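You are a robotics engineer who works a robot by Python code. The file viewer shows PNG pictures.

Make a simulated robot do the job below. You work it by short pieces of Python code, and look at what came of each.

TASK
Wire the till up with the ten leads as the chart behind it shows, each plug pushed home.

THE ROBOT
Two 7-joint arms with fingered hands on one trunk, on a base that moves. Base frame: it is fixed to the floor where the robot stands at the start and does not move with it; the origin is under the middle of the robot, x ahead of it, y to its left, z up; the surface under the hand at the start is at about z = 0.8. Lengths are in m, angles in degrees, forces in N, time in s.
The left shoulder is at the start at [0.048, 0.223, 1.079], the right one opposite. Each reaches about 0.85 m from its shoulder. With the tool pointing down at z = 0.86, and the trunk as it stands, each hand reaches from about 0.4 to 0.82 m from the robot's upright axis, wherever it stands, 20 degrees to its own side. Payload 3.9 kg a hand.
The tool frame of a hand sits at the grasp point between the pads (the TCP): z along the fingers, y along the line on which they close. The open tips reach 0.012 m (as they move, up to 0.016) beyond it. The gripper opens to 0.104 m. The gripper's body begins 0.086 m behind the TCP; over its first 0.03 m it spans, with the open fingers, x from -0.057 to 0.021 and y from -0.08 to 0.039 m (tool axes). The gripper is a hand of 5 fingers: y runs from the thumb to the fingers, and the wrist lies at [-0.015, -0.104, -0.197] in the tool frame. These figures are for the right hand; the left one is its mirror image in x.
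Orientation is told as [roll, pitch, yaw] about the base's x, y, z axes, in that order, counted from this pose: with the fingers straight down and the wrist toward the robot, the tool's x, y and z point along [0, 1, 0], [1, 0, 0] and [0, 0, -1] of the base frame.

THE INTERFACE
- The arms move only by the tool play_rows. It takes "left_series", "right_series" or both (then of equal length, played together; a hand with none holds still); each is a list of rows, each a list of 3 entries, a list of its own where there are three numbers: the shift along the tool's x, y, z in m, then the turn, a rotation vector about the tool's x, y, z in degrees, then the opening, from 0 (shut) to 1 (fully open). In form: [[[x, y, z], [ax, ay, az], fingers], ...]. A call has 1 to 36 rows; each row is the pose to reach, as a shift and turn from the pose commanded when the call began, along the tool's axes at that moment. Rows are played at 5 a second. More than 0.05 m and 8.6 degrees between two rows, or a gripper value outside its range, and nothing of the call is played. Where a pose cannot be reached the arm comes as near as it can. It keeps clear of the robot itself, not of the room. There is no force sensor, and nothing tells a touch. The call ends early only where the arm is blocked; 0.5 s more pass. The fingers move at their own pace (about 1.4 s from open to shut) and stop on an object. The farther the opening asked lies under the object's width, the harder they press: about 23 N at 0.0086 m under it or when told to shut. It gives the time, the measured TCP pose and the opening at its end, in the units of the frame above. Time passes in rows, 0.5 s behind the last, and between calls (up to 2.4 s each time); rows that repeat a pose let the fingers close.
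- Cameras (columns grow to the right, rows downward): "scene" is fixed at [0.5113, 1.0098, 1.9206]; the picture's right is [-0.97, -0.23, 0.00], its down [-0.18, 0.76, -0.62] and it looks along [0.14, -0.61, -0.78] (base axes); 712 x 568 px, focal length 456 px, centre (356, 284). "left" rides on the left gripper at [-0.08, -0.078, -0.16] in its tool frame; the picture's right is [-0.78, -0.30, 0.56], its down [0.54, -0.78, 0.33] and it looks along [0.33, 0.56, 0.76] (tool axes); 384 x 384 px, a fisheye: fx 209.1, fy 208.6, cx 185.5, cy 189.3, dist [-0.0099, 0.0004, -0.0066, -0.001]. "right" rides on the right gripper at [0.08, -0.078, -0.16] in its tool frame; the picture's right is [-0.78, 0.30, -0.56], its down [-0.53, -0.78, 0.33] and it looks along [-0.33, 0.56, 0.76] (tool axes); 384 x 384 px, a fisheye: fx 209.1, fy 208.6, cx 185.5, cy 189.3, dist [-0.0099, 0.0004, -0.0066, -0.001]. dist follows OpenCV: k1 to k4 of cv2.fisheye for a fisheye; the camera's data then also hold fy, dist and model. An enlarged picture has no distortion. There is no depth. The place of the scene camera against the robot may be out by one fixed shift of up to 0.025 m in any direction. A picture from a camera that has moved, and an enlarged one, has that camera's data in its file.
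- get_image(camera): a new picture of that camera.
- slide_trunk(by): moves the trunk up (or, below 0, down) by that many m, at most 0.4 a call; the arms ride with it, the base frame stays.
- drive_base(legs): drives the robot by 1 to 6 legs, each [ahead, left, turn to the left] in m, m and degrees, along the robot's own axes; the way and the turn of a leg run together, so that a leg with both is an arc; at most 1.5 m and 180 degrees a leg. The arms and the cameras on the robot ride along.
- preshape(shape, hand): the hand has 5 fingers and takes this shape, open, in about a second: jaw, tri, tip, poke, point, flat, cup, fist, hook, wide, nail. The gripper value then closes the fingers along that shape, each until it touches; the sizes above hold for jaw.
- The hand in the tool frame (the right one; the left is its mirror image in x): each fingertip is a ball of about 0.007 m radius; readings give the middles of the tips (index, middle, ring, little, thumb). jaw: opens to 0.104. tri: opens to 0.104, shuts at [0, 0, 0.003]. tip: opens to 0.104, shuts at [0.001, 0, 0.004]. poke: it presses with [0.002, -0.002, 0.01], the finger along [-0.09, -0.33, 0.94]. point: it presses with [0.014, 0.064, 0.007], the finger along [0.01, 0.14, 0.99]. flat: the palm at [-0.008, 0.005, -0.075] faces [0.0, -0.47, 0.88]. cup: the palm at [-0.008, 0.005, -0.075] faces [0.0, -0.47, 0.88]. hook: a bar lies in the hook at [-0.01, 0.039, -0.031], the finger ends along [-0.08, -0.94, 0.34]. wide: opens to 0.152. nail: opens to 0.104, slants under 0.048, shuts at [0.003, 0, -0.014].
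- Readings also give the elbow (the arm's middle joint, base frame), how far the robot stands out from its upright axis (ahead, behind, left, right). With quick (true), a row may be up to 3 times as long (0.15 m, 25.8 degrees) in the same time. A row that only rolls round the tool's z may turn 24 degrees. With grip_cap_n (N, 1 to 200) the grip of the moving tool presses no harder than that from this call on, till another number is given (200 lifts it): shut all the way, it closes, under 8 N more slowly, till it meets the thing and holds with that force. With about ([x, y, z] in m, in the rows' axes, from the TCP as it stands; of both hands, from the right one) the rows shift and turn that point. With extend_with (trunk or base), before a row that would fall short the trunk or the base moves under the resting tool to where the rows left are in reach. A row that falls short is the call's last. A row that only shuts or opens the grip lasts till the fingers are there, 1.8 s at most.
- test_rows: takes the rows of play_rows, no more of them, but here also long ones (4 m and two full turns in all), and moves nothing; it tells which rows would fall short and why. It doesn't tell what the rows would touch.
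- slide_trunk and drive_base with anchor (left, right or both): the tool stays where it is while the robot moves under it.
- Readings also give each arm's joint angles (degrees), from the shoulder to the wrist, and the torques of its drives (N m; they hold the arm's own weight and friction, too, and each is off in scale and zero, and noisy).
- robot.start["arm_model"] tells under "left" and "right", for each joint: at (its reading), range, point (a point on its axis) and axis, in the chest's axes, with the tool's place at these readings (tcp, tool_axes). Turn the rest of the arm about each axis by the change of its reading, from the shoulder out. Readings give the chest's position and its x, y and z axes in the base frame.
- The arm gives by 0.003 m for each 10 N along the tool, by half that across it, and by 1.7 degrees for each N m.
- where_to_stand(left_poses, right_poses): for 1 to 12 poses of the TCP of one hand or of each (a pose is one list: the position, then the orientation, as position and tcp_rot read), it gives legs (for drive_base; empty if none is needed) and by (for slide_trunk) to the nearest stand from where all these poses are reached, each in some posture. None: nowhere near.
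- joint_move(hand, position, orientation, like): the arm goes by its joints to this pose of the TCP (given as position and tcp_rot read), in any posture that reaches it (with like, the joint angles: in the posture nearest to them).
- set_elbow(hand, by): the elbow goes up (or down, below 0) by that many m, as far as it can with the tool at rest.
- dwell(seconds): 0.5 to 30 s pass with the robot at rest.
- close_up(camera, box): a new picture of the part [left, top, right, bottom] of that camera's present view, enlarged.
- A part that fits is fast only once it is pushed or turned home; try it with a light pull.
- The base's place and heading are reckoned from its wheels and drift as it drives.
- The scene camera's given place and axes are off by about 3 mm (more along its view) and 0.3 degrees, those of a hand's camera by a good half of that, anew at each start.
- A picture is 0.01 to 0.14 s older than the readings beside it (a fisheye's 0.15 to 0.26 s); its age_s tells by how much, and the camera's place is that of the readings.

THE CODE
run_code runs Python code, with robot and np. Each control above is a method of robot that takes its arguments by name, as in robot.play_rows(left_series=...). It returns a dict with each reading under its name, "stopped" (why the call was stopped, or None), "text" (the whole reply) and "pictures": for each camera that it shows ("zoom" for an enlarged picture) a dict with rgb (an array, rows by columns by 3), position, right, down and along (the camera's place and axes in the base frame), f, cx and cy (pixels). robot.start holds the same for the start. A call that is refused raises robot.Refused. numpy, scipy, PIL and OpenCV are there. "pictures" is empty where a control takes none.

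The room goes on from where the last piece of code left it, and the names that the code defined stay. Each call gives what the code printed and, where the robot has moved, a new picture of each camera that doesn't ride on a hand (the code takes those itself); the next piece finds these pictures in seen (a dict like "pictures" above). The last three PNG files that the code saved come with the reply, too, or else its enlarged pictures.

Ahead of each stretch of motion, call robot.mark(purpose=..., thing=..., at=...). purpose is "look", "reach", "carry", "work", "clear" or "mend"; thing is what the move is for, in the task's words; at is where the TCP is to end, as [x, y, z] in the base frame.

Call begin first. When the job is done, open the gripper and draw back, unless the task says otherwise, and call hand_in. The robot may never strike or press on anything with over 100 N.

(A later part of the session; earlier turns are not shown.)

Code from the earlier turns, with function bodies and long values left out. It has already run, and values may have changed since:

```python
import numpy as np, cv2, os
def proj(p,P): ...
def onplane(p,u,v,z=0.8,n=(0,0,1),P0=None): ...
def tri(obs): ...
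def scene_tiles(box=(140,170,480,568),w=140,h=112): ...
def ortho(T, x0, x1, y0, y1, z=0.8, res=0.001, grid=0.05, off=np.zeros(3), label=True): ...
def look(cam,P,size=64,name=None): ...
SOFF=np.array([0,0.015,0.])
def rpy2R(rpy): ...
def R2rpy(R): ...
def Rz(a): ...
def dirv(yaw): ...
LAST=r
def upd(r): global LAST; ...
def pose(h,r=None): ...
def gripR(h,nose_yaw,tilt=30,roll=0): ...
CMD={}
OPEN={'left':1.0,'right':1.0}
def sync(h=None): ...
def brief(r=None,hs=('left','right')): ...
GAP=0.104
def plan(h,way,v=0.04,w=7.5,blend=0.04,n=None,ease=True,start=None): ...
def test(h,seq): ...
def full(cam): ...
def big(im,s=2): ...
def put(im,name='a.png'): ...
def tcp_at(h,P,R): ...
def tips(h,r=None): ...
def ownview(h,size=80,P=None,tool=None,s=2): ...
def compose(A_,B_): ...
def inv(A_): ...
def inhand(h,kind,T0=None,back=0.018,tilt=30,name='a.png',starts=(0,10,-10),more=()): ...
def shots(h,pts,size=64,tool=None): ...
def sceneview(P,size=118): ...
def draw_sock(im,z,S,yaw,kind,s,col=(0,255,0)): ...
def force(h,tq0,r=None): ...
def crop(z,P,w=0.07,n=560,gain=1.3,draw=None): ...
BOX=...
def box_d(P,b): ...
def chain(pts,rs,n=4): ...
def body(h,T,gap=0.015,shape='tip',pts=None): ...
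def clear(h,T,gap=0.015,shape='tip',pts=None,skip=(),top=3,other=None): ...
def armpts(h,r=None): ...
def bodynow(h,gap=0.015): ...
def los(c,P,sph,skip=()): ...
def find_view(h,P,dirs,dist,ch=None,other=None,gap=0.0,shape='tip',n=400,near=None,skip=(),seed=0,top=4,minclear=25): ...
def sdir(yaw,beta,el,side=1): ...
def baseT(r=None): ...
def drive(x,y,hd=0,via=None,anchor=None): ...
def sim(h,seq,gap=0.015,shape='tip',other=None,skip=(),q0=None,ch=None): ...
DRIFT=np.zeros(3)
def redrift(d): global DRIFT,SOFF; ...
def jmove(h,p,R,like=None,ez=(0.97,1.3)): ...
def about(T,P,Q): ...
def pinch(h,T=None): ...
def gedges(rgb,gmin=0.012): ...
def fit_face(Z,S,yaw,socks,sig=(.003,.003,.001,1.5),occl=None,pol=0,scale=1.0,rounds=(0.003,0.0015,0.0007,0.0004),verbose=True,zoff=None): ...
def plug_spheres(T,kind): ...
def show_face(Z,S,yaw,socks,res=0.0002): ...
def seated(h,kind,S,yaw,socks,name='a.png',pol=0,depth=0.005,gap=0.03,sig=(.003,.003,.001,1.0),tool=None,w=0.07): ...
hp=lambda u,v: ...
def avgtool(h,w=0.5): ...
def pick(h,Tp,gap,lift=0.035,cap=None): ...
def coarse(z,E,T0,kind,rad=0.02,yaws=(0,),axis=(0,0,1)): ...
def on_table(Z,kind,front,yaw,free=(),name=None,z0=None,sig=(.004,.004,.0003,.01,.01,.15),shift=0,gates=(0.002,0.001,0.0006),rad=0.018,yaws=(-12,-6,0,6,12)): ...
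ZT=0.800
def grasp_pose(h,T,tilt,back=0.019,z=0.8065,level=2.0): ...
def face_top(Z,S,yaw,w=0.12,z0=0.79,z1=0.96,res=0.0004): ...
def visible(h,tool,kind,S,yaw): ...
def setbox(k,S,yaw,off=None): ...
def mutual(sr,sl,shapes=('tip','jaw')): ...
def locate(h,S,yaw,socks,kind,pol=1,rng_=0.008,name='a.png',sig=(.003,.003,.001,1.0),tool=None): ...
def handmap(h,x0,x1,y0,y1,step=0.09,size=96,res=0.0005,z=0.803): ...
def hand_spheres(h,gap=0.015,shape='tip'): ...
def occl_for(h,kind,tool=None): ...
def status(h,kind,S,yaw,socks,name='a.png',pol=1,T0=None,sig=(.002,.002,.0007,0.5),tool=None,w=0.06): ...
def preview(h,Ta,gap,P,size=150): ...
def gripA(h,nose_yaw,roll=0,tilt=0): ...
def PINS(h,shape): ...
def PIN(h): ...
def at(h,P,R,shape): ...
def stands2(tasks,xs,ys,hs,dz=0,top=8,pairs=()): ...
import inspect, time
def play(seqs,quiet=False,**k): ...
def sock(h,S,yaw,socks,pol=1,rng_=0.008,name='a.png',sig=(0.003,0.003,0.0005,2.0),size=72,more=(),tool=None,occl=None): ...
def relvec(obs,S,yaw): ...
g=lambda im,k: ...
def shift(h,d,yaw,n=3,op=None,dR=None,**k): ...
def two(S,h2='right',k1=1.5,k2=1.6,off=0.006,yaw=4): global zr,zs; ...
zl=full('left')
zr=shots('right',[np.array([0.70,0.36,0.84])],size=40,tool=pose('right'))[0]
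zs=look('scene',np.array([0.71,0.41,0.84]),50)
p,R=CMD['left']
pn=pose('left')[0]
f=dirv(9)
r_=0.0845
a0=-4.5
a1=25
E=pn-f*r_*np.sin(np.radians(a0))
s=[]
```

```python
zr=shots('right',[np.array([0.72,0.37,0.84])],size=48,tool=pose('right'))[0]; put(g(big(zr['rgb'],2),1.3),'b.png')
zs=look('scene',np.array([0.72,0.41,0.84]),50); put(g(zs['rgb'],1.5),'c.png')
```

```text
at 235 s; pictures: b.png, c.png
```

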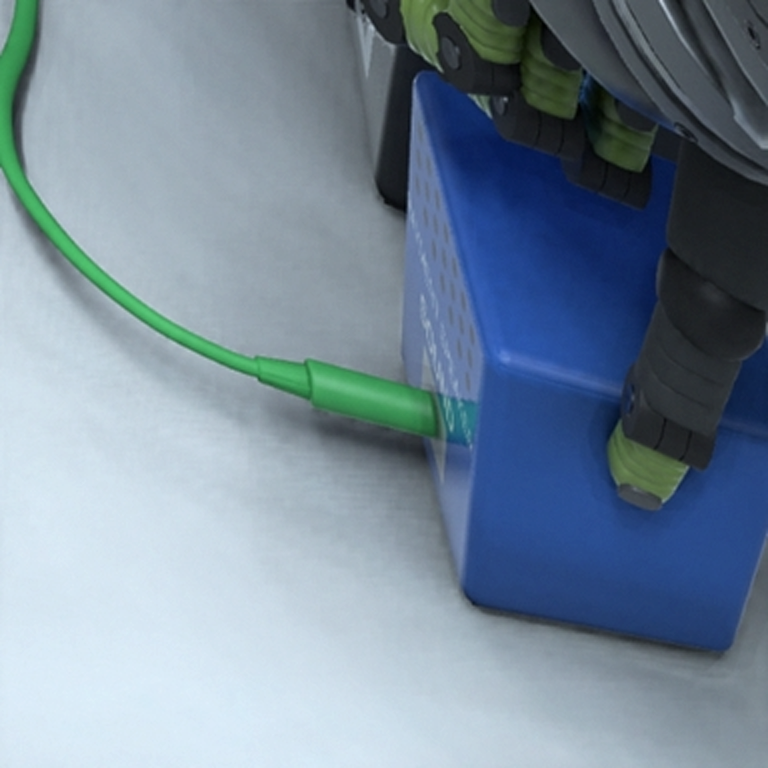

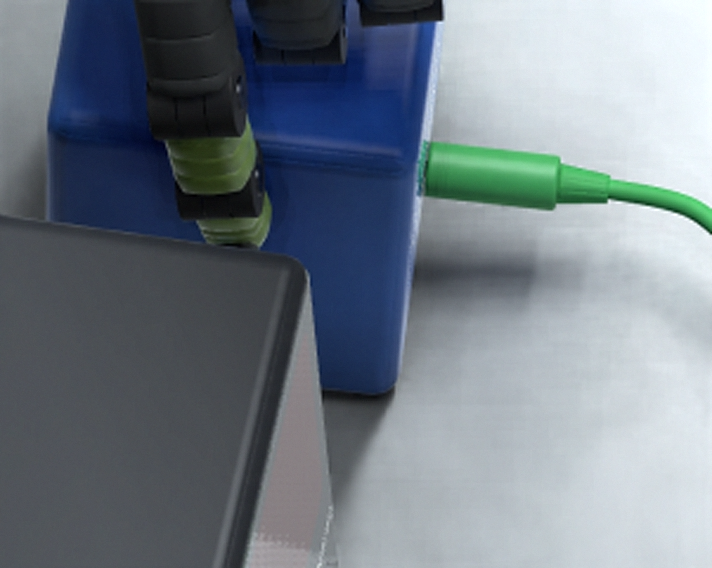

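```python
p,R=CMD['left']; p=p.copy()
Pf=np.array([0.699,0.388,0.8795])
robot.mark(purpose='carry',thing='speaker',at=[float(x) for x in Pf])
up=lambda P,z:np.array([P[0],P[1],z])
s=[(up(p,0.884),R,0.0),(up(p,0.894),R,0.0)]
s+=plan('left',[(up(p,0.898),R,0.0,0.003),(up(Pf,0.897),R,0.0,0.004),(up(Pf,0.889),R,0.0)],start=s[-1],v=0.016)
s+=[(up(Pf,0.883),R,0.0),(Pf,R,0.0)]
print(test('left',s))
play({'left':s})
```

```text
every row is in reach
left fingertips at the last pose, as now bent (base frame): [[0.693, 0.432, 0.875], [0.692, 0.384, 0.938], [0.676, 0.38, 0.944], [0.664, 0.376, 0.95], [0.707, 0.344, 0.877]]
left [0.702  0.3876 0.883 ] [-0.2, 0.1, 98.9] gap 0.0752 q [ 116   11 -113   87   93 -105  153] elb [0.51 0.51 1.17] err mm [ 3.  -0.4  3.5] deg 0.2
at 238 s; pictures: scene
```

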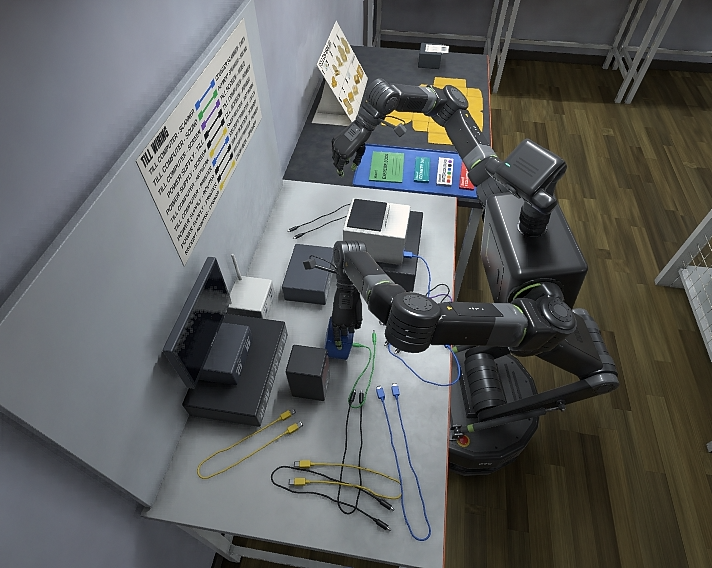

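```python
zr=shots('right',[np.array([0.68,0.37,0.84])],size=48,tool=pose('right'))[0]; put(g(big(zr['rgb'],2),1.3),'b.png')
zs=look('scene',np.array([0.66,0.46,0.82]),80); put(g(zs['rgb'],1.3),'c.png')
Spw,ypw,Zpw=sock('left',[0.859,0.4135,0.8235],4.4,[(0,'black'),(-0.0443,'blue'),(-0.0886,'yellow')],tool=pose('left'))
```

```text
face [0.8639 0.4111 0.8247] yaw 4.4 moved mm [1.9 1.4 1.2] n 1676 rms 0.13
at 238 s; pictures: b.png, c.png, a.png
```

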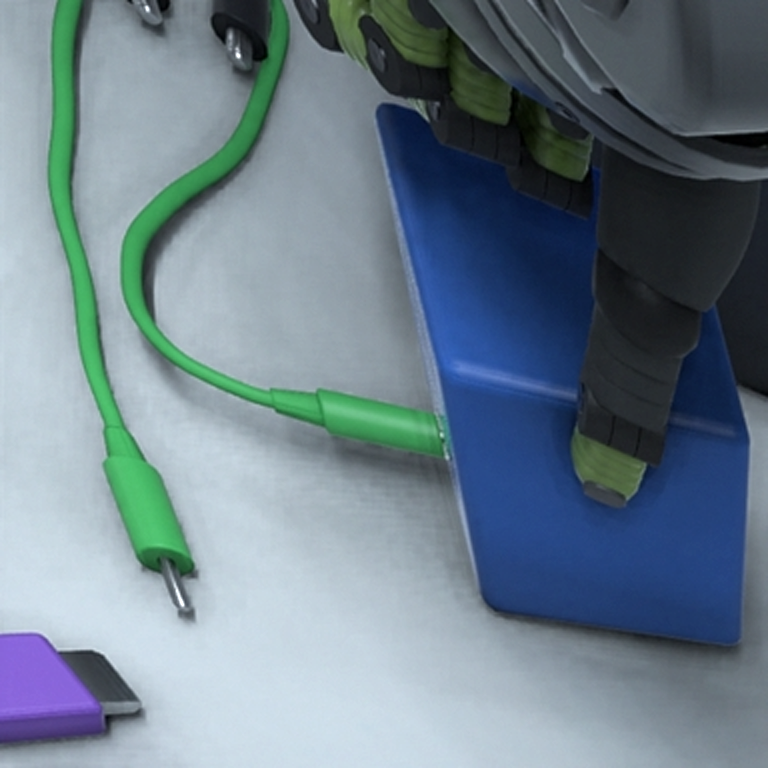

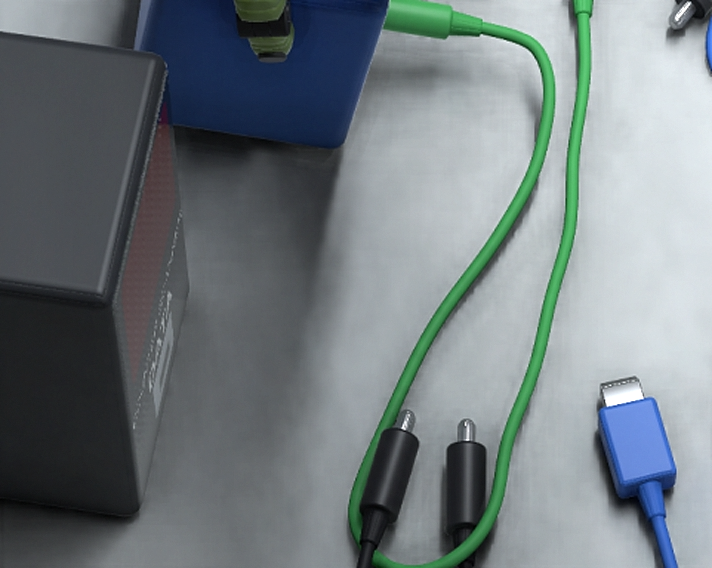

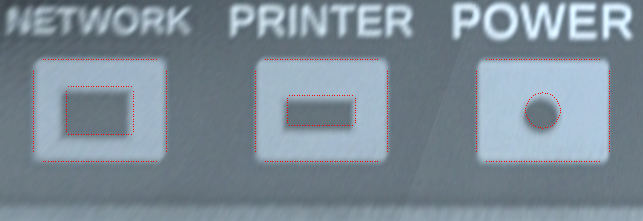

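```python
print(tri([(zs,385,2),(zr,372/2,108/2)]) if False else '')
for nm,(u,v) in dict(A1f=(400,432),A1r=(378,510),A2f=(465,445),A2r=(463,525)).items():
    print(nm,np.round(onplane(zs,u,v,0.806)+SOFF,4),np.round(onplane(zs,u,v,0.806),4))
print(SOFF,DRIFT)
p,R=CMD['left']; f=dirv(9)
robot.mark(purpose='clear',thing='speaker',at=[0.71,0.39,0.92])
play({'left':[(p+f*0.005,R,0.0),(p+f*0.010,R,0.0),(p+f*0.010,R,1.0),(p+f*0.010+np.array([0,0,0.012]),R,1.0)]})
```

```text
A1f [0.6317 0.5141 0.806 ] [0.6365 0.4976 0.806 ]
A1r [0.6324 0.5396 0.806 ] [0.6372 0.5231 0.806 ]
A2f [0.612  0.5138 0.806 ] [0.6168 0.4973 0.806 ]
A2r [0.6071 0.5384 0.806 ] [0.6119 0.5219 0.806 ]
[-0.0048  0.0165  0.    ] [-0.0048  0.0015  0.    ]
left [0.7096 0.3872 0.8916] [0.0, 0.1, 98.8] gap 0.1036 q [ 116   10 -113   85   93 -105  151] elb [0.52 0.5  1.17] err mm [ 0.7 -2.4  0.1] deg 0.2
at 241 s; pictures: scene
```

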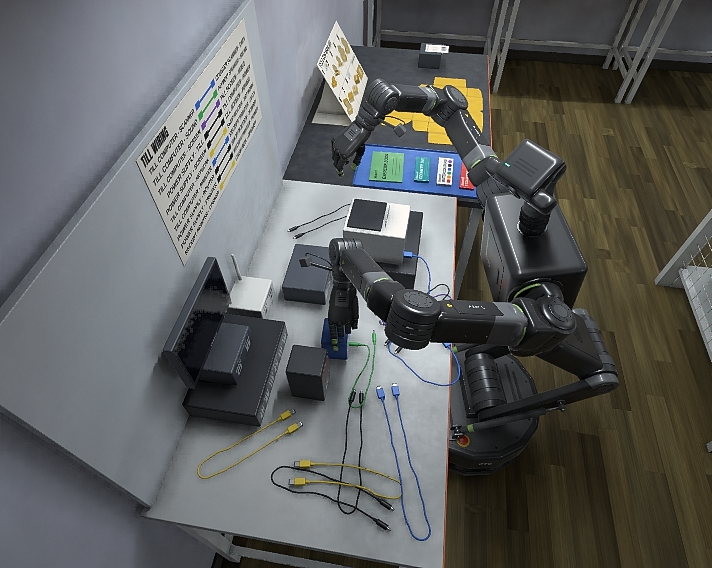

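```python
zs=look('scene',np.array([0.67,0.45,0.82]),90); put(g(zs['rgb'],1.3),'c.png')
zl=full('left'); put(big(zl['rgb'],2),'a.png')
```

```text
at 241 s; pictures: c.png, a.png
```

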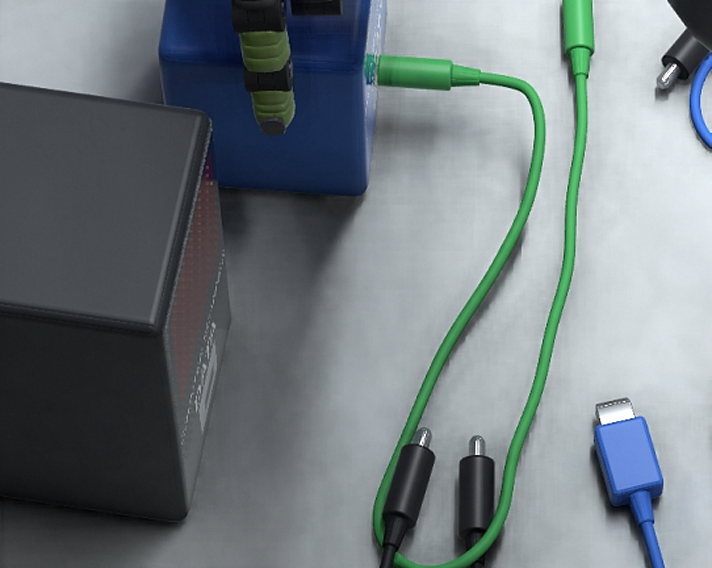

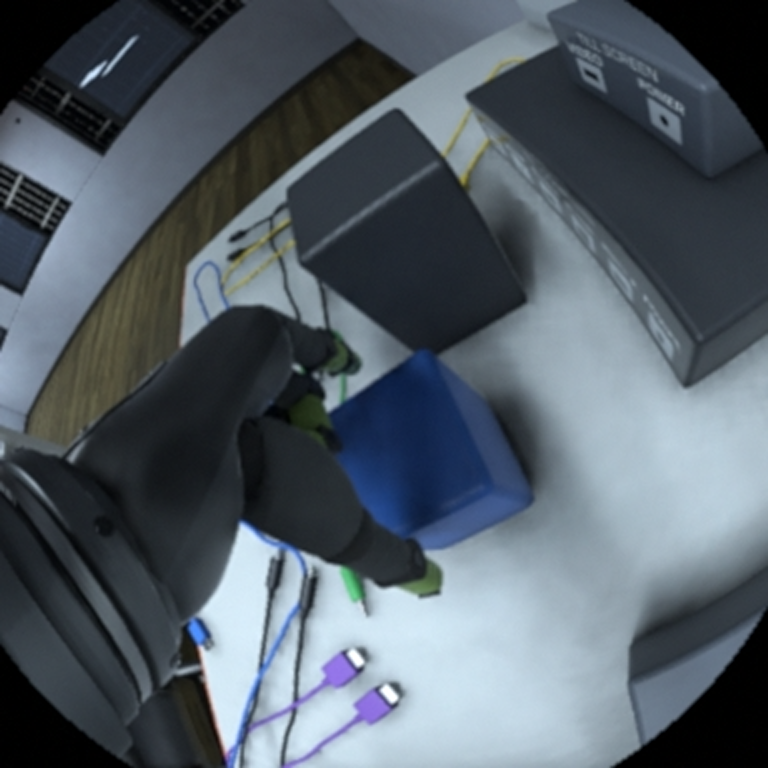

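```python
BOX['speaker']=((0.673,0.424),9.5,0.068,0.079,0.8,0.892)
Tt_=scene_tiles()
im=ortho(Tt_,0.33,1.10,0.1,0.92,z=0.803,res=0.001,off=SOFF)
put(im,'a.png')
```

```text
at 241 s; pictures: a.png
```

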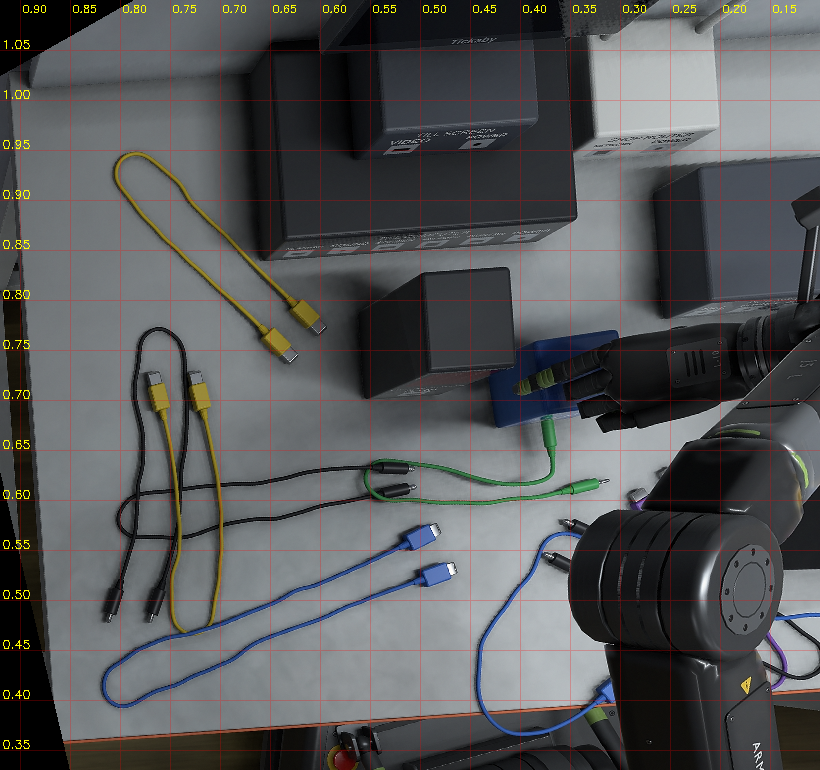

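```python
print(BOX['scanner'],BOX['comp'])
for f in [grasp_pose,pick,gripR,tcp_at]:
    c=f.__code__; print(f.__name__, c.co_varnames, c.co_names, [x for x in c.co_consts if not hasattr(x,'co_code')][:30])
TA1=(np.array([0.568,0.490,0.8055]),Rz(-65))
Gp=grasp_pose('right',TA1,36); print(Gp[0],R2rpy(Gp[1]))
Sd0=np.array([0.707,0.521,0.823]); Sd1=np.array([0.764,0.525,0.823])
Ri=gripR('right',4.4,36); Ti=(tcp_at('right',Sd1-dirv(4.4)*0.02,Ri)); print(Ti)
```

```text
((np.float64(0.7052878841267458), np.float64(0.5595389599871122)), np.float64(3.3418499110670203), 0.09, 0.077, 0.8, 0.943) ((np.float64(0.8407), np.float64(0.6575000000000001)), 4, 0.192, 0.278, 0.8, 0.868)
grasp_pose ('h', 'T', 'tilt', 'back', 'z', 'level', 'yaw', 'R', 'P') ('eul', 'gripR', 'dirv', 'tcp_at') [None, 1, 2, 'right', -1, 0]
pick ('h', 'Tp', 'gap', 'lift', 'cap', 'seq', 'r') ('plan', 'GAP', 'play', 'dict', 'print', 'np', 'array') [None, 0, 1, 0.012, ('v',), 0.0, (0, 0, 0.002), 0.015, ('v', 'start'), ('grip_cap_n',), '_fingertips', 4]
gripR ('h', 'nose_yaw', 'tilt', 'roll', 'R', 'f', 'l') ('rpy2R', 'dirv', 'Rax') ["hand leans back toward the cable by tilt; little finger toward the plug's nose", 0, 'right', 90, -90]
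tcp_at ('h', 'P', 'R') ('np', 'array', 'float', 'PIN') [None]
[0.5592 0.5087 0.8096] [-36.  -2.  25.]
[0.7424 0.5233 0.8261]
at 241 s; pictures: none, as the robot has not moved
```

```python
Rl=rpy2R([0,0,-86.5])
Ti=(Ti,Ri) if not isinstance(Ti,tuple) else Ti
Ls=(np.array([0.742,0.523,0.923]),Rl); Lc=(np.array([0.80,0.527,0.923]),Rl); Lf=(np.array([0.697,0.52,0.923]),Rl)
Bs=BOX.pop('scanner')
tasks=[('right',Gp,'tip'),('right',Ti,'tip'),('left',Lc,'jaw'),('left',Lf,'jaw')]
t0=time.time()
o=stands2(tasks,[0.1,0.15,0.2,0.25],[0.4,0.5,0.6],[-15,0,15],top=12,pairs=((0,2),(1,2)))
BOX['scanner']=Bs
print(time.time()-t0)
```

```text
23 [  0.15   0.6  -15.  ] [23. 40. 40. 40.] [119.  51. 119. 164. 158.  41.]
18 [0.15 0.5  0.  ] [18. 40. 30. 40.] [119.  23. 119. 188.  97.  41.]
17 [  0.1   0.6 -15. ] [27. 33. 17. 40.] [119.  51. 119. 175. 113.  41.]
15 [  0.1   0.5 -15. ] [15. 20. 36. 40.] [119.  51. 119. 185.  90.  41.]
12 [  0.15   0.5  -15.  ] [12. 28. 40. 40.] [119.  51. 119. 179.  98.  41.]
6 [0.2 0.6 0. ] [ 6. 37. 27. 39.] [119.  50. 119. 222. 172.  41.]
-12 [0.2 0.5 0. ] [12. 40. 40. 40.] [119. -22. 119. 180. 112.  41.]
-43 [0.2 0.4 0. ] [ 4. 36. 40. 40.] [119. -53. 119. 196.  58.  41.]
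-51 [ 0.2  0.5 15. ] [13. 28.  9. 32.] [119. -61. 119. 222.  83.  41.]
-53 [0.25 0.5  0.  ] [ 7. 31. 40. 40.] [119. -63. 119. 222. 105.  41.]
-53 [ 0.2  0.4 15. ] [11. 38. 23. 40.] [119. -63. 119. 206.  48.  41.]
-56 [ 0.25  0.5  15.  ] [10. 18. 25. 38.] [119. -66. 119. 222.  99.  41.]
11.119282245635986
at 241 s; pictures: none, as the robot has not moved
```

```python
def before_drive(T,b1):
    """pose to hold now so that after the drive to b1 the tool is at T"""
    b0=LAST['robot x, y, heading']
    B0=(np.array([b0[0],b0[1],0]),Rz(b0[2])); B1=(np.array([b1[0],b1[1],0]),Rz(b1[2]))
    return compose(B0,compose(inv(B1),T))
b1=(0.15,0.6,-15)
Tb=before_drive((np.array([0.742,0.523,0.99]),Rl),b1); print(Tb[0],R2rpy(Tb[1]))
p,R=CMD['left']
s=plan('left',[(p+np.array([0,0,0.05]),rpy2R([0,0,90]),1.0,0.02),(np.array([0.72,0.385,0.985]),rpy2R([0,0,20]),1.0,0.03),(Tb[0],Tb[1],1.0)],v=0.045,w=8.3)
sim('left',s,gap=0.104,shape='nail'); print(test('left',s))
```

```text
[0.7875 0.3862 0.99  ] [  0.    0.  -55.6]
left rows 21 clear (18.8, 'scanner', 'index', 0) margin 9 ikerr 0.0 q [109.  30. -89.  71. 116. -67. -32.]
every row is in reach
left fingertips at the last pose, as now bent (base frame): [[0.821, 0.338, 0.988], [0.793, 0.393, 1.038], [0.805, 0.405, 1.046], [0.814, 0.412, 1.052], [0.755, 0.435, 0.989]]
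at 241 s; pictures: scene
```

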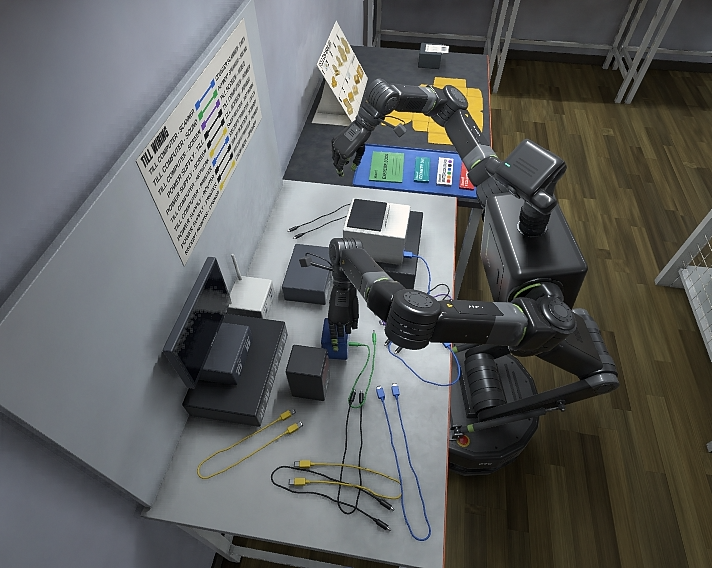

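```python
robot.mark(purpose='reach',thing='scanner',at=[0.742,0.523,0.923])
play({'left':s})
drive(*b1)
upd(robot.preshape(shape='jaw',hand='left')); OPEN['left']=1.0
brief()
```

```text
left [0.7883 0.3835 0.9904] [-0.2, 0.0, -55.7] gap 0.1036 q [108  29 -88  71 115 -68 -31] elb [0.47 0.6  1.13] err mm [ 0.8 -2.7  0.4] deg 0.2
base [0.1526, 0.6071, -16.2] None
left [0.7416 0.5141 0.9902] [-0.2, 0.2, -87.6] gap 0.1003 q [108  29 -88  71 115 -68 -31] elb [0.58 0.86 1.13] err mm [0.5 2.9 0.6] deg 0.0
right [0.5252 0.1765 1.1008] [-10.2, 0.1, 21.1] gap 0.0305 q [ 140   68 -100  105  103  -76   -1] elb [0.16 0.06 1.17] err mm [-0.2 -0.1  0.9] deg 0.2
at 250 s; pictures: scene
```

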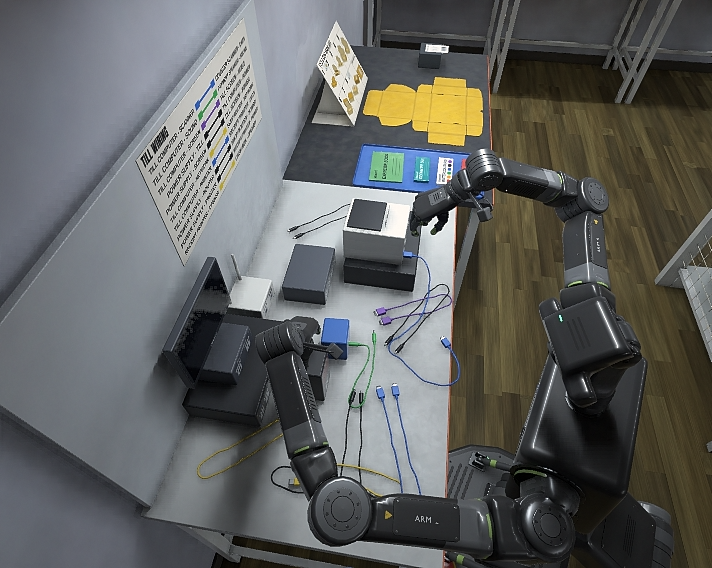

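```python
sync()
zl=full('left'); put(big(zl['rgb'],2),'b.png')
zr=full('right'); put(big(zr['rgb'],2),'c.png')
Sd,yd,Zd=sock('right',[0.7075,0.521,0.823],3.3,[(0,'blue')],rng_=0.02,size=48)
```

```text
face [0.7071 0.512  0.823 ] yaw 3.6 moved mm [ 0.1 -0.   0. ] n 231 rms 0.13
at 250 s; pictures: b.png, c.png, a.png
```

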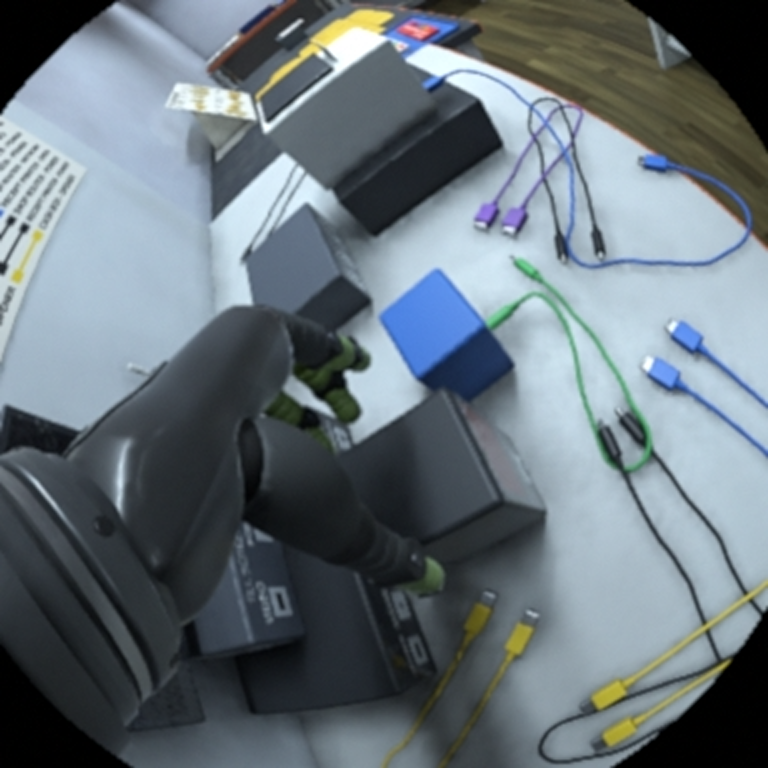

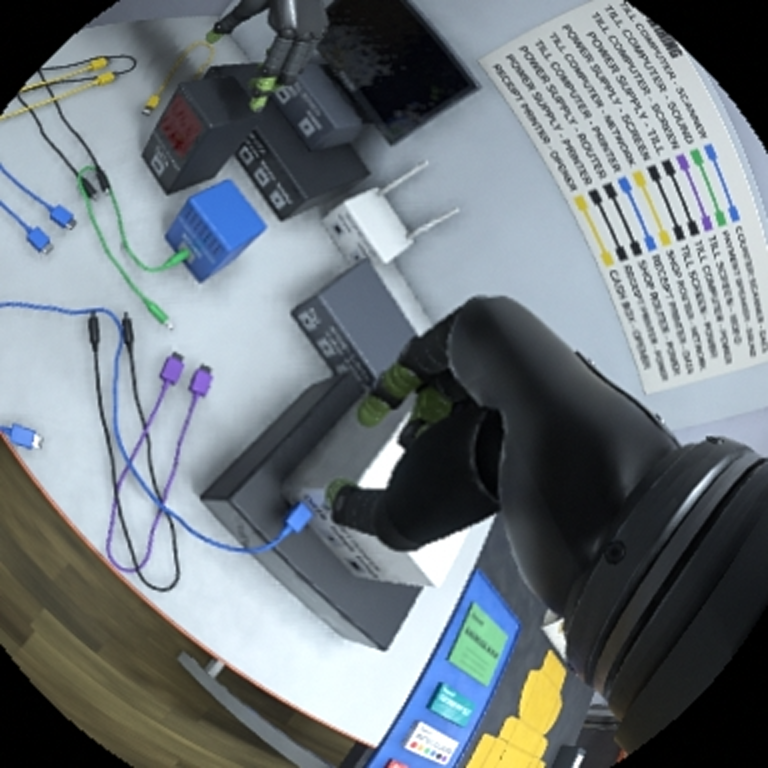

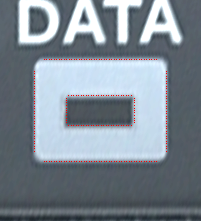

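```python
Ssc,ysc,Zsc=sock('left',[0.844,0.627,0.823],4.4,[(0,'blue')],rng_=0.015,size=64,name=None)
Zb=shots('left',[np.array([0.562,0.494,0.805]),np.array([0.526,0.476,0.805])],size=48)
TA1=on_table([Zb[0]],'blue',(0.568,0.482),-65,name='b.png')
TA2=on_table([Zb[1]],'blue',(0.531,0.464),-72)
z=shots('left',[np.array([0.73,0.52,0.92])],size=110)[0]
im=big(z['rgb'],2).copy()
for a in (0,0.09):
  for b in (-0.0385,0.0385):
    for zz in (0.8,0.943):
        P=np.array([0.7071,0.512,0])+dirv(3.6)*a+dirv(93.6)*b; P[2]=zz
        u,v=proj(z,P)*2+0.5; cv2.circle(im,(int(u),int(v)),3,(255,0,0),1)
put(g(im,1.5),'a.png')
```

```text
face [0.8508 0.6222 0.8234] yaw 3.8 moved mm [-0.2  0.   0.4] n 231 rms 0.14
blue front [0.5726 0.486  0.8054] rpy [ -0.4  -0.1 -64.4] (373, 0.12, array([], dtype=float64)) {}
blue front [0.5335 0.47   0.8053] rpy [ -0.2  -0.2 -71. ] (332, 0.14, array([], dtype=float64)) {}
at 250 s; pictures: b.png, a.png
```

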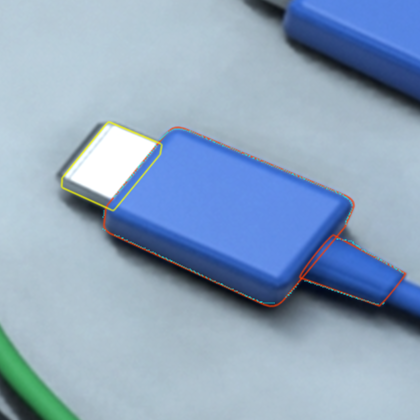

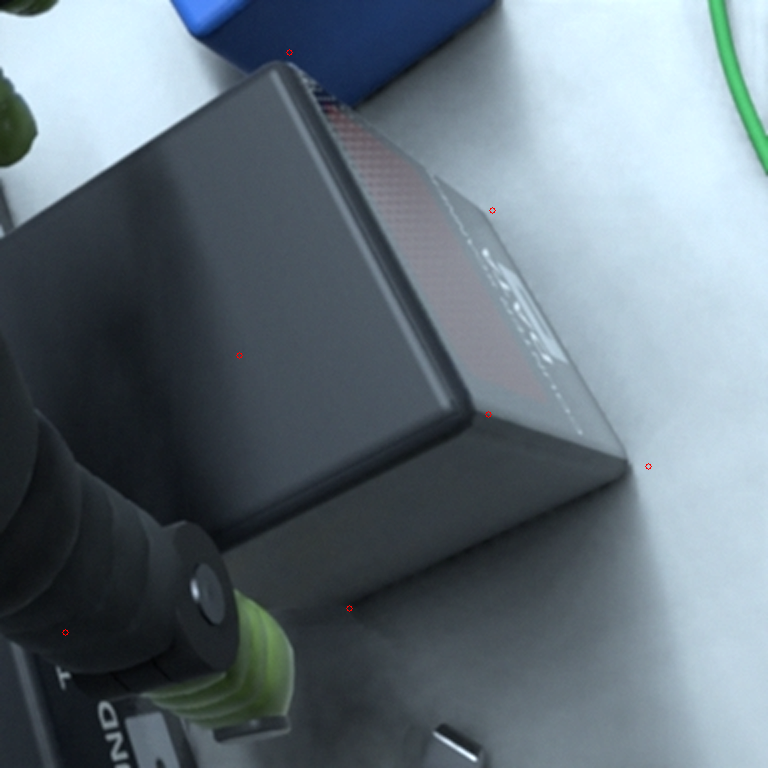

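```python
redrift((0.005,-0.0075))
BOX['comp']=(tuple((Ssc+dirv(94)*0.028)[:2]),4,0.192,0.278,0.8,0.868)
Sd=np.array([0.710,0.513,0.823]); yd=3.6
BOX['scanner']=(tuple((Sd+dirv(93.6)*0.0385)[:2]),3.6,0.09,0.077,0.8,0.943)
Rl=rpy2R([0,0,-86.4]); Pl=Sd+dirv(3.6)*0.036; Pl[2]=0.921
sl=plan('left',[(Pl+np.array([0,0,0.035]),Rl,1.0,0.01),(Pl,Rl,1.0)],v=0.02)
Gp=grasp_pose('right',TA1,36)
gap=0.018+0.014
pre=(Gp[0]+np.array([0,0,0.035]),Gp[1])
sr=plan('right',[(np.array([0.56,0.40,0.97]),rpy2R([-25,-1,24]),gap/GAP,0.06),(pre[0],pre[1],gap/GAP)],v=0.045)
sim('right',sr,gap=gap,shape='tip'); sim('left',sl,gap=0.104,shape='jaw')
n=max(len(sl),len(sr)); pad=lambda s,n:s+[s[-1]]*(n-len(s))
mutual(pad(sr,n),pad(sl,n)); print(test('right',sr))
```

```text
drift now [ 0.0002 -0.006   0.    ]
right rows 12 clear (34.4, 'table', 'thumb', 11) margin 14 ikerr 0.0001 q [ 115.    2. -117.  122.   44.  -85.   78.]
left rows 6 clear (13.2, 'scanner', 'thumb', 5) margin 48 ikerr 0.0001 q [102.  31. -90.  74. 112. -61. -32.]
mutual (131.6, 'other index', 'index')
every row is in reach
right fingertips at the last pose, as now bent (base frame): [[0.585, 0.513, 0.842], [0.55, 0.522, 0.887], [0.55, 0.512, 0.903], [0.552, 0.507, 0.915], [0.544, 0.494, 0.841]]
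at 250 s; pictures: scene
```

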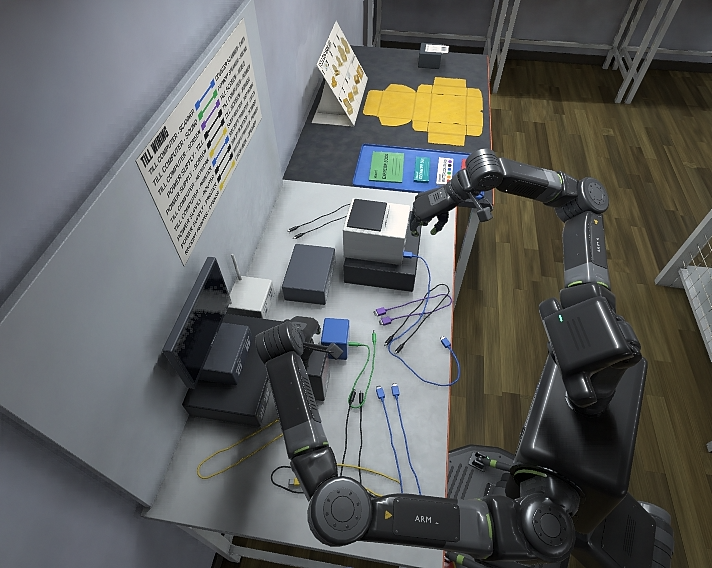

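```python
gap=0.028
sr=plan('right',[(np.array([0.56,0.40,0.97]),rpy2R([-25,-1,24]),gap/GAP,0.06),(pre[0],pre[1],gap/GAP)],v=0.045)
robot.mark(purpose='reach',thing='blue lead plug and scanner',at=[float(x) for x in Gp[0]])
play({'left':sl,'right':sr})
```

```text
left [0.7453 0.5155 0.9222] [-0.3, -0.5, -86.6] gap 0.103 q [102  30 -91  74 112 -60 -32] elb [0.58 0.87 1.11] err mm [-0.6  0.2  1.2] deg 0.6
right [0.5644 0.5054 0.8441] [-36.1, -2.3, 25.2] gap 0.029 q [ 113    3 -116  123   43  -87   77] elb [0.45 0.29 1.16] err mm [ 0.9  0.8 -0.5] deg 0.5
at 253 s; pictures: scene
```

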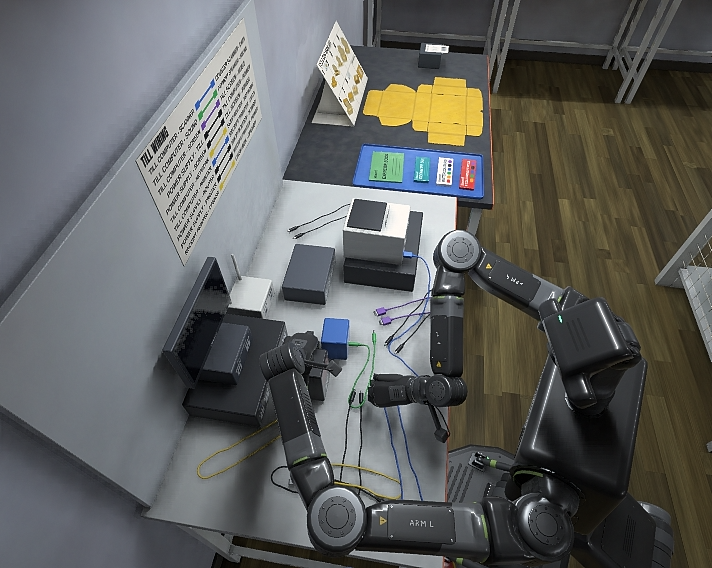

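```python
Zb=shots('right',[TA1[0]-dirv(-64.4)*0.015],size=64,tool=pose('right'))
TA1=on_table(Zb,'blue',TA1[0][:2],-64.4,name='a.png')
zs=look('scene',np.array([0.75,0.50,0.92]),80); put(g(zs['rgb'],1.4),'b.png')
zl=full('left'); put(big(zl['rgb'],2),'c.png')
```

```text
blue front [0.5741 0.4808 0.8056] rpy [ -0.   -0.4 -64.1] (512, 0.2, array([], dtype=float64)) {}
at 253 s; pictures: a.png, b.png, c.png
```

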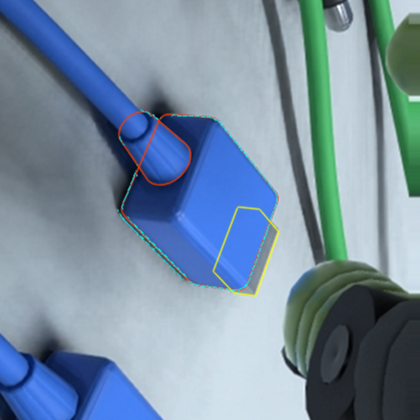

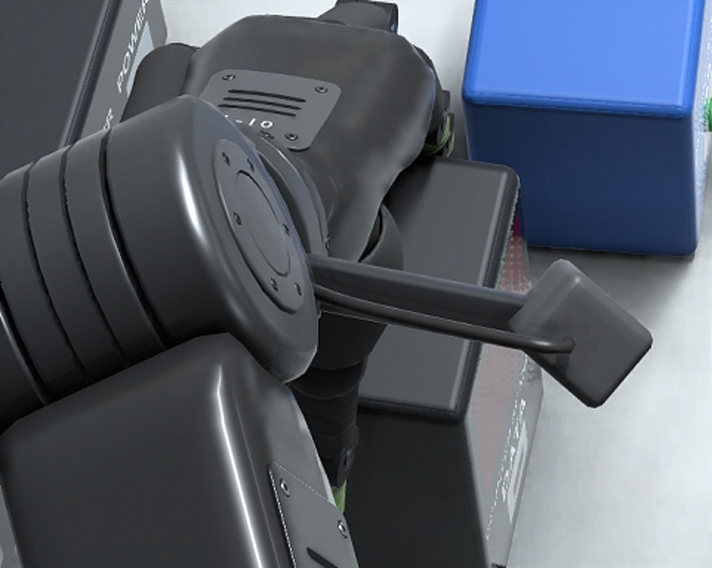

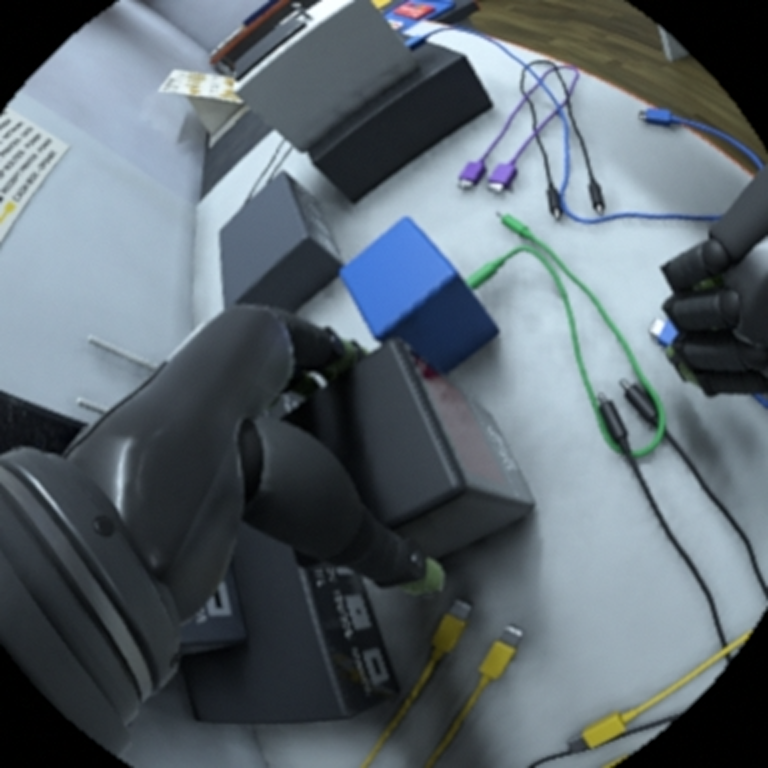

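```python
Tq=on_table(Zb,'blue',TA1[0][:2],-64.4,sig=(0.004,0.004,0.004,0.01,0.01,0.15))
print(pose('right')[0],CMD['right'][0], Zb[0]['position'])
Zb2=shots('left',[np.array([0.526,0.476,0.805])],size=48,tool=pose('left'))
Zb3=shots('right',[np.array([0.526,0.476,0.805])],size=64,tool=pose('right'))
Tq=on_table(Zb3,'blue',(0.534,0.466),-71,name='a.png')
Tq=on_table(Zb3,'blue',(0.534,0.466),-71,sig=(0.004,0.004,0.004,0.01,0.01,0.15))
print(ZT)
```

```text
blue front [0.5739 0.481  0.8057] rpy [ -0.1  -0.3 -64.1] (511, 0.2, array([], dtype=float64)) {}
[0.5644 0.5054 0.8441] [0.5635 0.5046 0.8446] [0.4202 0.6139 0.9258]
blue front [0.5345 0.4645 0.8056] rpy [ -0.2  -0.4 -70.8] (478, 0.22, array([], dtype=float64)) {}
blue front [0.5342 0.4651 0.806 ] rpy [ -0.2  -0.2 -70.6] (474, 0.21, array([], dtype=float64)) {}
0.8
at 253 s; pictures: a.png
```

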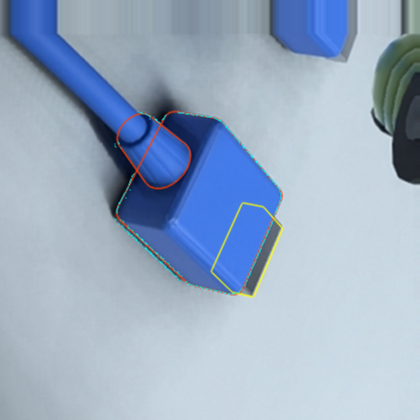

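```python
Gp=grasp_pose('right',TA1,36,back=0.018,z=0.8065)
sr=plan('right',[(Gp[0]+np.array([0,0,0.010]),Gp[1],0.028/GAP,0.003),(Gp[0],Gp[1],0.028/GAP)],v=0.012)
pl,Rl_=CMD['left']
play({'right':sr,'left':[(pl,Rl_,0.0)]},grip_cap_n=200)
print(tips('right')[[0,4]], LAST['left_fingertips'])
```

```text
right [0.5656 0.5004 0.8113] [-36.0, -2.0, 25.8] gap 0.0274 q [ 104    6 -116  122   35  -90   74] elb [0.45 0.27 1.11] err mm [0.2 1.9 1.7] deg 0.1
left [0.746  0.5159 0.9209] [-0.2, -0.4, -86.6] gap 0.0765 q [103  31 -91  74 112 -60 -32] elb [0.58 0.87 1.1 ] err mm [ 0.1  0.6 -0.1] deg 0.5
[[0.5849 0.5079 0.8076]
 [0.5477 0.4891 0.8092]] [[-0.0059, 0.0543, 0.005], [0.0106, 0.0503, 0.0041], [0.0276, 0.0511, 0.0001], [0.0421, 0.0523, -0.0164], [0.0002, -0.0404, 0.0027]]
at 255 s; pictures: scene
```

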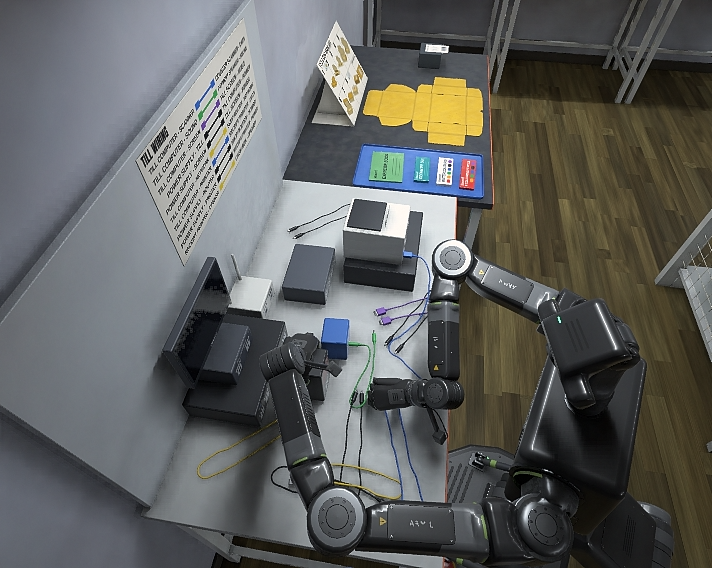

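```python
pr,Rr=CMD['right']
play({'right':[(pr,Rr,0.0)]})
pl,Rl_=CMD['left']; f=dirv(3.8)
sl=[(pl+np.array([0,0,0.005]),Rl_,0.0),(pl+np.array([0,0,0.011]),Rl_,0.0)]
sl+=plan('left',[(pl+f*0.005+np.array([0,0,0.012]),Rl_,0.0,0.004),(pl+f*0.053+np.array([0,0,0.011]),Rl_,0.0,0.004),(pl+f*0.055+np.array([0,0,-0.001]),Rl_,0.0,0.002),(pl+f*0.060+np.array([0,0,-0.001]),Rl_,0.0)],start=sl[-1],v=0.016)
sr=[(pr+np.array([0,0,0.004]),Rr,0.0),(pr+np.array([0,0,0.012]),Rr,0.0)]
Sd1=Sd+f*0.058
Ri=gripR('right',3.8,36); Pi=tcp_at('right',Sd1-f*(0.018+0.008+0.035)+np.array([0,0,0.04]),Ri)
sr+=plan('right',[(pr+np.array([0.005,0,0.04]),Rr,0.0,0.02),(Pi,Ri,0.0)],start=sr[-1],v=0.025,w=7)
n=max(len(sl),len(sr))
sim('right',sr,gap=0.016,shape='tip',skip=('scanner',)); mutual(pad(sr,n),pad(sl,n)); print(test('right',sr),len(sl),len(sr))
```

```text
right [0.5671 0.4987 0.811 ] [-36.0, -2.3, 25.9] gap 0.008 q [ 104    6 -116  122   35  -90   74] elb [0.45 0.27 1.11] err mm [1.7 0.2 1.4] deg 0.3
right rows 15 clear (3.3, 'table', 'index', 0) margin 3 ikerr 0.0002 q [ 128.    6. -144.   90.   43.   15.   26.]
mutual (73.7, 'other thumb', 'little')
every row is in reach
right fingertips at the last pose, as now bent (base frame): [[0.707, 0.526, 0.862], [0.683, 0.508, 0.911], [0.692, 0.505, 0.929], [0.697, 0.504, 0.94], [0.71, 0.5, 0.865]] 9 15
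at 257 s; pictures: scene
```

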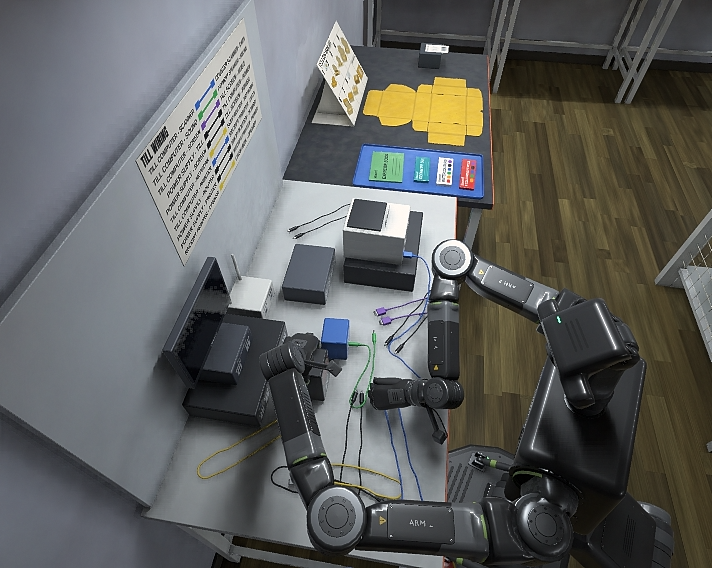

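```python
print(LAST['right_fingertips'],LAST['right_finger_gap'])
zo=ownview('right',size=70); put(g(big(zo['rgb'],2),1.2),'a.png')
zs=look('scene',np.array([0.57,0.49,0.81]),40); put(g(zs['rgb'],1.4),'b.png')
```

```text
[[0.0006, 0.013, 0.0042], [-0.0087, -0.0047, -0.0491], [-0.026, -0.0072, -0.0569], [-0.0367, -0.0079, -0.064], [-0.0024, -0.0145, 0.0027]] 0.008
at 257 s; pictures: a.png, b.png
```

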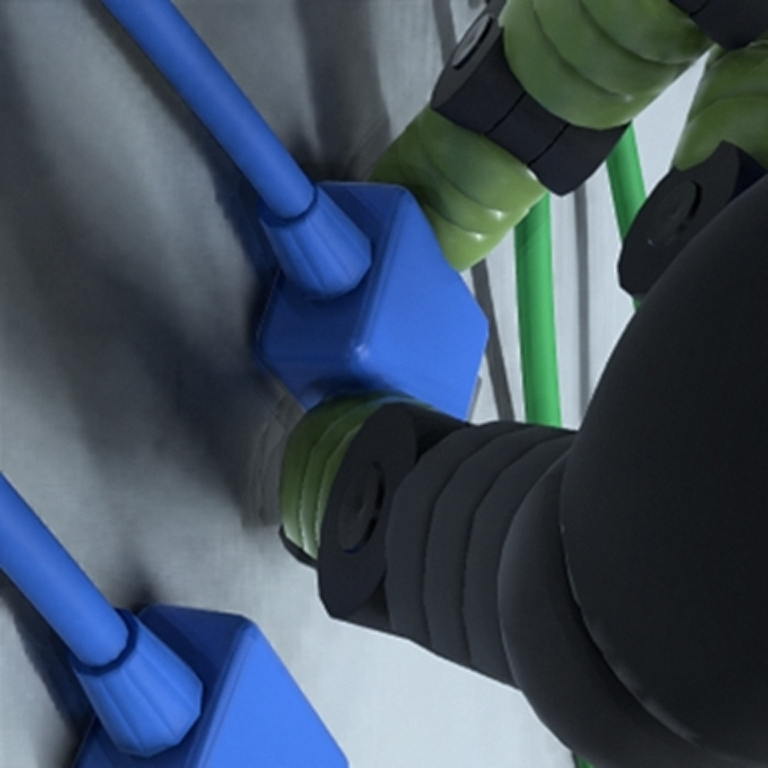

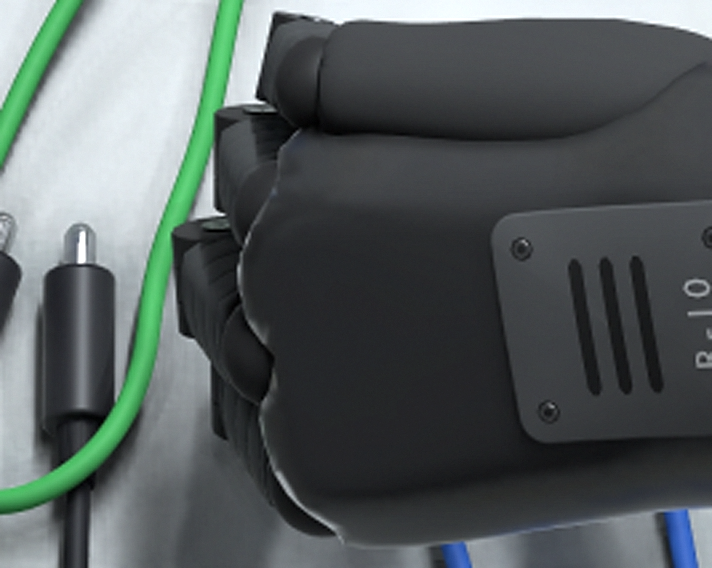

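```python
robot.mark(purpose='carry',thing='blue lead plug to the scanner',at=[float(x) for x in Pi])
tql=np.array(LAST['left_joint torques'])
play({'left':sl,'right':sr}); print(force('left',tql))
```

```text
left [0.8032 0.5196 0.9223] [-0.1, 0.1, -86.6] gap 0.069 q [100  23 -87  53 115 -67 -45] elb [0.58 0.83 1.1 ] err mm [-2.6  0.4  2.3] deg 0.2
right [0.7058 0.5126 0.8668] [-36.2, 0.2, 93.6] gap 0.0075 q [ 129    5 -146   91   50   16   20] elb [0.41 0.28 1.23] err mm [ 0.4 -0.1  0.7] deg 0.3
[ 7.  -2.7  1. ]
at 261 s; pictures: scene
```

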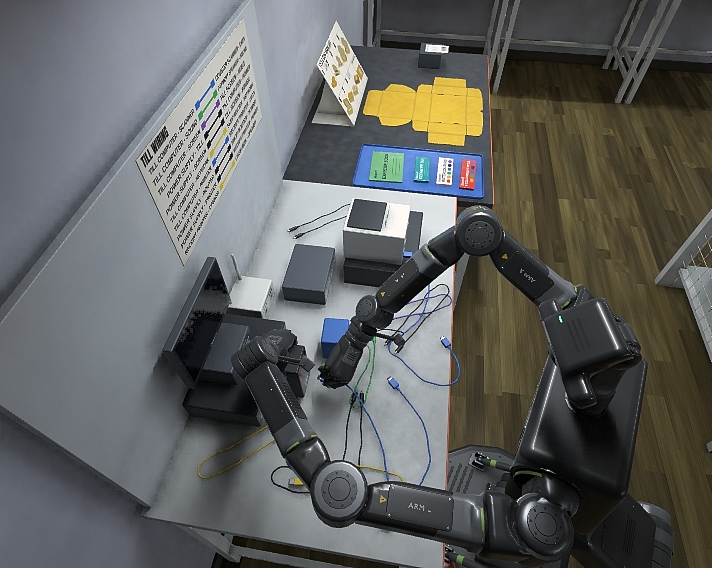

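```python
sync('right') if False else None
inhand('right','blue',back=0.018,tilt=36,name='b.png')
Sd1,yd=locate('right',Sd1,3.8,[(0,'blue')],'blue',pol=1)[:2]
zl=full('left'); put(big(zl['rgb'],2),'c.png')
```

```text
pinch in plug frame mm [-13.2  -0.3   2.1] plug in base [0.7214 0.5121 0.8604] rpy [-0.9 -0.3  1.5] (360, 0.18, array([], dtype=float64))
face [0.7658 0.5133 0.824 ] yaw 4.5 moved mm [-1.7 -0.6  1. ] n 135 rms 0.11
at 261 s; pictures: b.png, a.png, c.png
```

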